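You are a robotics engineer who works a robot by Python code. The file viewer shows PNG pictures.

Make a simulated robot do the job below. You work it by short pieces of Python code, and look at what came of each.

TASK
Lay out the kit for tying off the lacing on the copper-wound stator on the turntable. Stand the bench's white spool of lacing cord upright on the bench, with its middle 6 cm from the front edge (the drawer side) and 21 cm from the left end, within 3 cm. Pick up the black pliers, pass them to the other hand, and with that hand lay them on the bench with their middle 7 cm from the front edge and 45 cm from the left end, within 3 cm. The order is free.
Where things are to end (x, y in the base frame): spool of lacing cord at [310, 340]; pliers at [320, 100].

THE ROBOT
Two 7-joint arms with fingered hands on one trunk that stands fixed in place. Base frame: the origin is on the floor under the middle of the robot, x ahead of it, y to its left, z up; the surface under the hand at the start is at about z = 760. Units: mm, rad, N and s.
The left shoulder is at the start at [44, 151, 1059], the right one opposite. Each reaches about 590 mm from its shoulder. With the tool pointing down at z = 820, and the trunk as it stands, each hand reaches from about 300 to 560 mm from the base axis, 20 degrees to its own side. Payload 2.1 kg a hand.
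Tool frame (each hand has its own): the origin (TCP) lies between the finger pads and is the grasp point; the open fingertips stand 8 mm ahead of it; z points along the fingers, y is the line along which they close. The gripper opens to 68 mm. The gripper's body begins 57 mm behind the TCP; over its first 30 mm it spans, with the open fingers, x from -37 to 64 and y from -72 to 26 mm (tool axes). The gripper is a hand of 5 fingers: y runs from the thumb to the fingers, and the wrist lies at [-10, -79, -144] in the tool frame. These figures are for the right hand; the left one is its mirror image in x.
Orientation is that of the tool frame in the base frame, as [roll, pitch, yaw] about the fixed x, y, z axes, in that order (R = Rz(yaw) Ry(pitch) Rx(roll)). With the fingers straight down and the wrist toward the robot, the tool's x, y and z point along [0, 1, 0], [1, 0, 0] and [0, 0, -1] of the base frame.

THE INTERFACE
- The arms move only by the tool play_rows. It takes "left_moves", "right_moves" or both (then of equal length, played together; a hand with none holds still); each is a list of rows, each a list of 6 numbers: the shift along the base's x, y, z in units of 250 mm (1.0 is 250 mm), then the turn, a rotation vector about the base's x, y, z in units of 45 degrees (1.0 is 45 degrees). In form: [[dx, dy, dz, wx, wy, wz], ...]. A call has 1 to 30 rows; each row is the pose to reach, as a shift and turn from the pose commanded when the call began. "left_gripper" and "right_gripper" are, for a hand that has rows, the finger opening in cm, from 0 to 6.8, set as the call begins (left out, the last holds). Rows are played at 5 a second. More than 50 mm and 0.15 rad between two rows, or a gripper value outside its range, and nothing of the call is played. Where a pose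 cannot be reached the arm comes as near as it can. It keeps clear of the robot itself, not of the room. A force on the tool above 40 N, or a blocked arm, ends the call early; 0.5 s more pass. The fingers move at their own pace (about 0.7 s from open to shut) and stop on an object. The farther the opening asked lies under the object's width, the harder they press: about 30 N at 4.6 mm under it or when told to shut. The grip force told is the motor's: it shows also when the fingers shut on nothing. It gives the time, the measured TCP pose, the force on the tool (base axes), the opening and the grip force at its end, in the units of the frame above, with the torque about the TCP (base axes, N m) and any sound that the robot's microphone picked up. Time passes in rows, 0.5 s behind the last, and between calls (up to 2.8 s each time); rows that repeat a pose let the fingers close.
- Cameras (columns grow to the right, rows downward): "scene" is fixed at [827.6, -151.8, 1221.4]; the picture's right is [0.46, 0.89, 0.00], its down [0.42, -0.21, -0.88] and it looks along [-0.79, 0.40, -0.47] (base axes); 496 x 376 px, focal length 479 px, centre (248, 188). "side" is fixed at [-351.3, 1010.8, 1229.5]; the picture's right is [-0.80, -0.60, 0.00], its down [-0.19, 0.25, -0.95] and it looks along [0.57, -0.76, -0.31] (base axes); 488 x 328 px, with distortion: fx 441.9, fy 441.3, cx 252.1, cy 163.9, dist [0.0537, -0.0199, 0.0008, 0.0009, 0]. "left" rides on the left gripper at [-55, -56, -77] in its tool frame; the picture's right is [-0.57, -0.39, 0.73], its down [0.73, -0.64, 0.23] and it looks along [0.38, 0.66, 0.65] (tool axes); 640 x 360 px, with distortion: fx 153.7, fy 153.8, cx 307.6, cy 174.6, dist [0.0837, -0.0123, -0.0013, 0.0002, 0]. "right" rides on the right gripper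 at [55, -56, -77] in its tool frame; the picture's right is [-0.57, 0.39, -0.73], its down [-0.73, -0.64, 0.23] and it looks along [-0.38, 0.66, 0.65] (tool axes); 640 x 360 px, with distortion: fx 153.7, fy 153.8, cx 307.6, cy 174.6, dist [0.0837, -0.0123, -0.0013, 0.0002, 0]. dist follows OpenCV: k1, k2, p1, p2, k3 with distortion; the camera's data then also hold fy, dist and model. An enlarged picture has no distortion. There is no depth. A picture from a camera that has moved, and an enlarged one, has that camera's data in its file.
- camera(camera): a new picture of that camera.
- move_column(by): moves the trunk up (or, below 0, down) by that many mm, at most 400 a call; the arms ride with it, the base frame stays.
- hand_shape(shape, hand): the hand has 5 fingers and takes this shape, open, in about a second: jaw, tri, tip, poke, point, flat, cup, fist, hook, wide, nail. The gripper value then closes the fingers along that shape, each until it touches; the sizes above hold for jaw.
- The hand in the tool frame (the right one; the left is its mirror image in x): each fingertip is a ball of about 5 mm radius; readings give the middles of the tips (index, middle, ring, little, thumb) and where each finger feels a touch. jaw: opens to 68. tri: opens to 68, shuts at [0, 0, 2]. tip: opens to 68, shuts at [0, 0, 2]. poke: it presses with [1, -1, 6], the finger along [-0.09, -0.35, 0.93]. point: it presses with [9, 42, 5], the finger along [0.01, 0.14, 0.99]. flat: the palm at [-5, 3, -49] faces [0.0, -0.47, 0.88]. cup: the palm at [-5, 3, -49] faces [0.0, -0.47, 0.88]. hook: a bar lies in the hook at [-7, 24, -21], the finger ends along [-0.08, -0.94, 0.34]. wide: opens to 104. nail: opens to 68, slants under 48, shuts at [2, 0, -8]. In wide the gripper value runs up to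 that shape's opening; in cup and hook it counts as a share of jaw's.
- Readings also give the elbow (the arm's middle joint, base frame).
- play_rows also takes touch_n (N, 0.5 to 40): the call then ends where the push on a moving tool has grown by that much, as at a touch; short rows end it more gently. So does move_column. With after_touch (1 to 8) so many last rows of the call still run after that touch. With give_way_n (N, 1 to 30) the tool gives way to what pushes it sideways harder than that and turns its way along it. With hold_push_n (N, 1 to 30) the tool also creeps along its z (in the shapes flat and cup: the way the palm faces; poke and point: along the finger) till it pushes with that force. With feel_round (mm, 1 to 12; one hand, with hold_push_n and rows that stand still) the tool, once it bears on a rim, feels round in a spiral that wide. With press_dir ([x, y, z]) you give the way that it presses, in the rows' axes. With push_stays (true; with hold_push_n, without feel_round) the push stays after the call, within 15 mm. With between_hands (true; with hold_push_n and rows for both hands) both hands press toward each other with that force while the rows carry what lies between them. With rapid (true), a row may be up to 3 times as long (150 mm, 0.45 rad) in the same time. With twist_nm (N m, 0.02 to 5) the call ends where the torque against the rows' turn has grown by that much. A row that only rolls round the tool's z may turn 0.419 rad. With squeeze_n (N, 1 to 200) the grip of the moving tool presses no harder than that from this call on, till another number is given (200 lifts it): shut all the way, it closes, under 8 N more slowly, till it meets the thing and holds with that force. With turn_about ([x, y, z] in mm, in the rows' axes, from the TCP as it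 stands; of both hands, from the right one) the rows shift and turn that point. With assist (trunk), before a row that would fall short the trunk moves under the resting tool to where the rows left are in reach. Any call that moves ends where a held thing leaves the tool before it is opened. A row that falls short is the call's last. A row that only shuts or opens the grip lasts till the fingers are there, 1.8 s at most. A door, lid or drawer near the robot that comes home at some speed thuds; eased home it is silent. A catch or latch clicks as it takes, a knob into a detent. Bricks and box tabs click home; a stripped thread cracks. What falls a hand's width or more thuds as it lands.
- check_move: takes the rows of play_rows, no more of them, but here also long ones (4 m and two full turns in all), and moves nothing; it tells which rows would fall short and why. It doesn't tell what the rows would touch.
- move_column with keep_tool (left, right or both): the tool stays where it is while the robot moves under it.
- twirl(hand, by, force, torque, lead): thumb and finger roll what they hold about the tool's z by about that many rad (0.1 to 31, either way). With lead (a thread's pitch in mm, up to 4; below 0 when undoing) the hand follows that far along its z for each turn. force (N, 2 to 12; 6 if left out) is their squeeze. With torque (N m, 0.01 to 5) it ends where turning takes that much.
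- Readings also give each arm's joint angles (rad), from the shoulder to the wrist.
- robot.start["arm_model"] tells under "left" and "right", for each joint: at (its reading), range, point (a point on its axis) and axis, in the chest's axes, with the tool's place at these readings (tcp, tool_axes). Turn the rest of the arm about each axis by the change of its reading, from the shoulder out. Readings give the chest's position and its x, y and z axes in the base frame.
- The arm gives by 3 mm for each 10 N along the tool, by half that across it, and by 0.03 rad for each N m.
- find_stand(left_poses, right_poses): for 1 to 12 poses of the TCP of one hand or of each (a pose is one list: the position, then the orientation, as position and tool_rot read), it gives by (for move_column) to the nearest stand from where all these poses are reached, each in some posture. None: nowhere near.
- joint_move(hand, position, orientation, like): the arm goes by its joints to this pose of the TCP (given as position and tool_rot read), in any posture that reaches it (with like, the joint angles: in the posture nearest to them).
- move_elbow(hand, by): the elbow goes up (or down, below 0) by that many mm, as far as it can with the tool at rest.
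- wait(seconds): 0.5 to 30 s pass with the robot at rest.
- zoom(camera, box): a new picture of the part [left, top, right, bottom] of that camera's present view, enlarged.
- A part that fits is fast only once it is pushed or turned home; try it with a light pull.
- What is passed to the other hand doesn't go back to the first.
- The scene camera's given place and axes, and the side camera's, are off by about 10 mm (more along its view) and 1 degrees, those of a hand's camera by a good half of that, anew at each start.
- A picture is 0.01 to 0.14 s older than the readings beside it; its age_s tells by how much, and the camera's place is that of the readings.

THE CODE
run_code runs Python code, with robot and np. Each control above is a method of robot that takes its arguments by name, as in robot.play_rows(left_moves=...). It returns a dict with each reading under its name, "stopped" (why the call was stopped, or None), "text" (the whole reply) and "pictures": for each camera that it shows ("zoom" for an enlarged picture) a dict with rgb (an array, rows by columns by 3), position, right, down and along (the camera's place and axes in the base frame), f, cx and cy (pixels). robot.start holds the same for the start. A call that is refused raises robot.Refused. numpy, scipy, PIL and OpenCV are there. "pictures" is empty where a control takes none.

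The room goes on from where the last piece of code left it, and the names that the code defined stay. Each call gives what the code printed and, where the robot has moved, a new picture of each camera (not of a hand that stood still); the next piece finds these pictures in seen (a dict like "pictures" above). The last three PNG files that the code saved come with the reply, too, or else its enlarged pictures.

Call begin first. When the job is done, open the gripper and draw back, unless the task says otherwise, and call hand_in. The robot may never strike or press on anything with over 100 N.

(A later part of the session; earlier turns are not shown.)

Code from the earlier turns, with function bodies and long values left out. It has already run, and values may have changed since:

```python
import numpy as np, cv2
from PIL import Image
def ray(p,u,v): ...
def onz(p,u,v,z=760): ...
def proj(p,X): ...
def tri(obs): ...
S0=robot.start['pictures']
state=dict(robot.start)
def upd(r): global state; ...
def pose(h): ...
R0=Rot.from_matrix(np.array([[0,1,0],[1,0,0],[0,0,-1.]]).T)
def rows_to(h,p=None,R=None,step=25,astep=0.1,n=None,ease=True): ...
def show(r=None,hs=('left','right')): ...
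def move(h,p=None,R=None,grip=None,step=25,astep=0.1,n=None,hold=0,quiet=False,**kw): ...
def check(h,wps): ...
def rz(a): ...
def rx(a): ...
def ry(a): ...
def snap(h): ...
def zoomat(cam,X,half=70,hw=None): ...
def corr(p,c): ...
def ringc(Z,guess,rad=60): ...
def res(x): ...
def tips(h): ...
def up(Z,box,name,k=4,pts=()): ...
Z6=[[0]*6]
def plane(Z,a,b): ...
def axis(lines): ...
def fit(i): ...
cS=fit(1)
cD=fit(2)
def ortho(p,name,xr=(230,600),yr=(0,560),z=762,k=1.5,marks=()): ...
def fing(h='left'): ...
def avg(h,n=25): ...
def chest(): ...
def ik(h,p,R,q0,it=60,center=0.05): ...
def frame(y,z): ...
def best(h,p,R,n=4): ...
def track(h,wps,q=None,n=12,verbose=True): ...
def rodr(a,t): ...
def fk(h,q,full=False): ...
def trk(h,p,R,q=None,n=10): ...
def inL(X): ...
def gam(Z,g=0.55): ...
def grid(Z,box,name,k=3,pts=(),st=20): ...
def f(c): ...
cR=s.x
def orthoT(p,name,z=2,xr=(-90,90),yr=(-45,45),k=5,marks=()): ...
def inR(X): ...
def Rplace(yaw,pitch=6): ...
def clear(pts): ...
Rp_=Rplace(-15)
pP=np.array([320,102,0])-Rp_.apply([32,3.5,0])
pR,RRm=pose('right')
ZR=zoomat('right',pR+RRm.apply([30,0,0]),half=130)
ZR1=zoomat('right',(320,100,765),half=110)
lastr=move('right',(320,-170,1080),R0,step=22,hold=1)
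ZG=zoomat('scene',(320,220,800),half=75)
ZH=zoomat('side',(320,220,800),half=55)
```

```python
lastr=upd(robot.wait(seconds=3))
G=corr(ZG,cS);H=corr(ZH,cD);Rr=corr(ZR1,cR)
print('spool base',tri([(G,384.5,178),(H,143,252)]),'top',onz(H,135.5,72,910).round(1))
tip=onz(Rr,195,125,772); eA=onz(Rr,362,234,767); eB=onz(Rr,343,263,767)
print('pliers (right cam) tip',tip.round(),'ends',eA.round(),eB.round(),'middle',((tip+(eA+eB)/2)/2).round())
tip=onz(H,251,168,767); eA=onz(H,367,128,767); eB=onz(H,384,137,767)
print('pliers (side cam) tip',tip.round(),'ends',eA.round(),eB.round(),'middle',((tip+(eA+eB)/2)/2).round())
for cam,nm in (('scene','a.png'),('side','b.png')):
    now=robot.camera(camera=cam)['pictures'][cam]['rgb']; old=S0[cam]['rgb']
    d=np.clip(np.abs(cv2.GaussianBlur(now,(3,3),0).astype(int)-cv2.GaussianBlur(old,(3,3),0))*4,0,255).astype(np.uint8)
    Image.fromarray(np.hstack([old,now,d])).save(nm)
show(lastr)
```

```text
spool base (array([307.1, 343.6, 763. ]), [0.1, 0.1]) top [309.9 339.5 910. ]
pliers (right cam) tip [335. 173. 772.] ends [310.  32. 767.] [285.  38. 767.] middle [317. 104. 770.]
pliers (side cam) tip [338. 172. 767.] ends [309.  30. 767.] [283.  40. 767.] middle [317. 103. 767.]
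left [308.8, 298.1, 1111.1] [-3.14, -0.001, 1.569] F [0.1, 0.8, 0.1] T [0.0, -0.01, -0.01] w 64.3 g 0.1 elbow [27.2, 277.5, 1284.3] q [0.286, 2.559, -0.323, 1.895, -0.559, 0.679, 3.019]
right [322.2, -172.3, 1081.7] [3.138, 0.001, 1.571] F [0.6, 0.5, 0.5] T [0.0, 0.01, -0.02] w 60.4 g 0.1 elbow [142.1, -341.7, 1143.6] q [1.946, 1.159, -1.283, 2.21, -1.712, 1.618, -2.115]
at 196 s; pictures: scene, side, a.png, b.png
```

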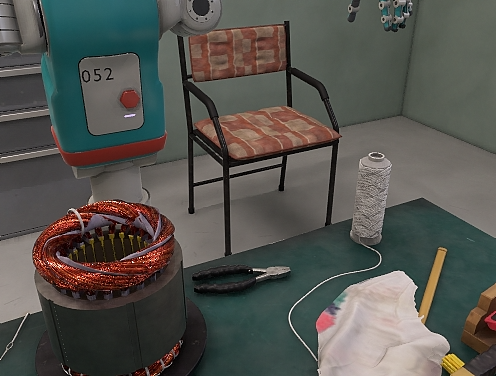

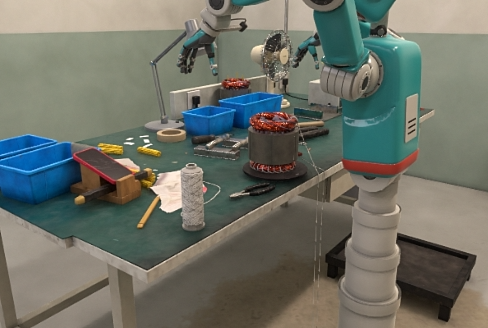

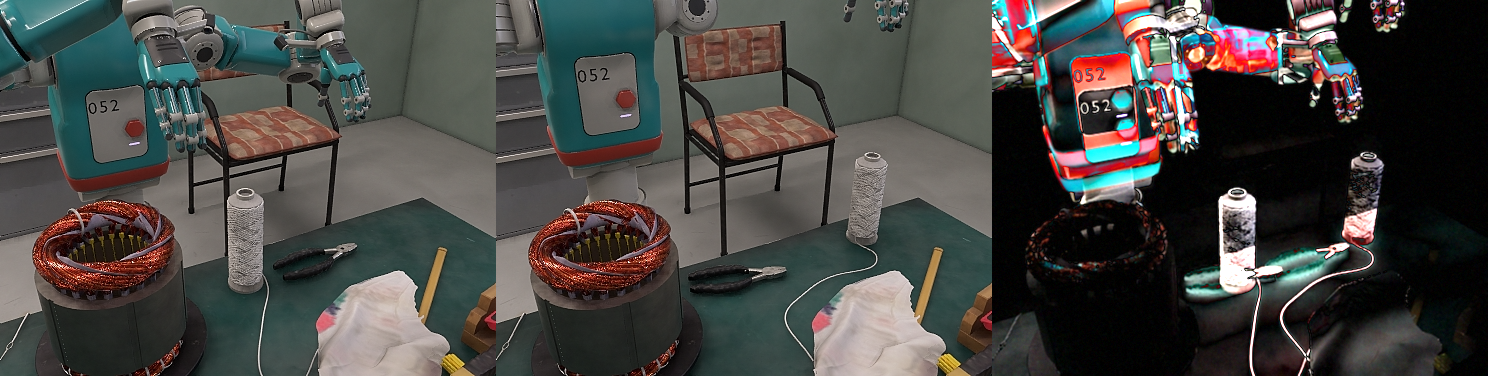

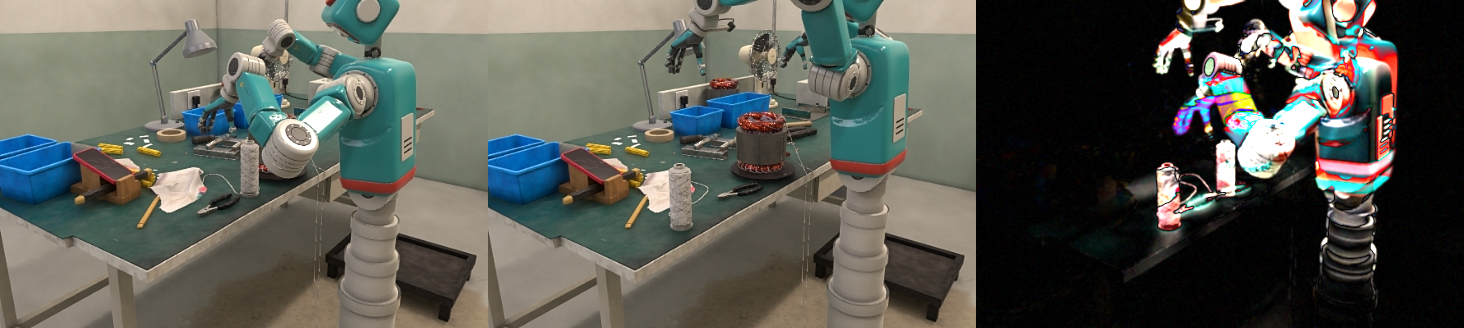

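Request:
hand_in()

```text
Handed in.
```

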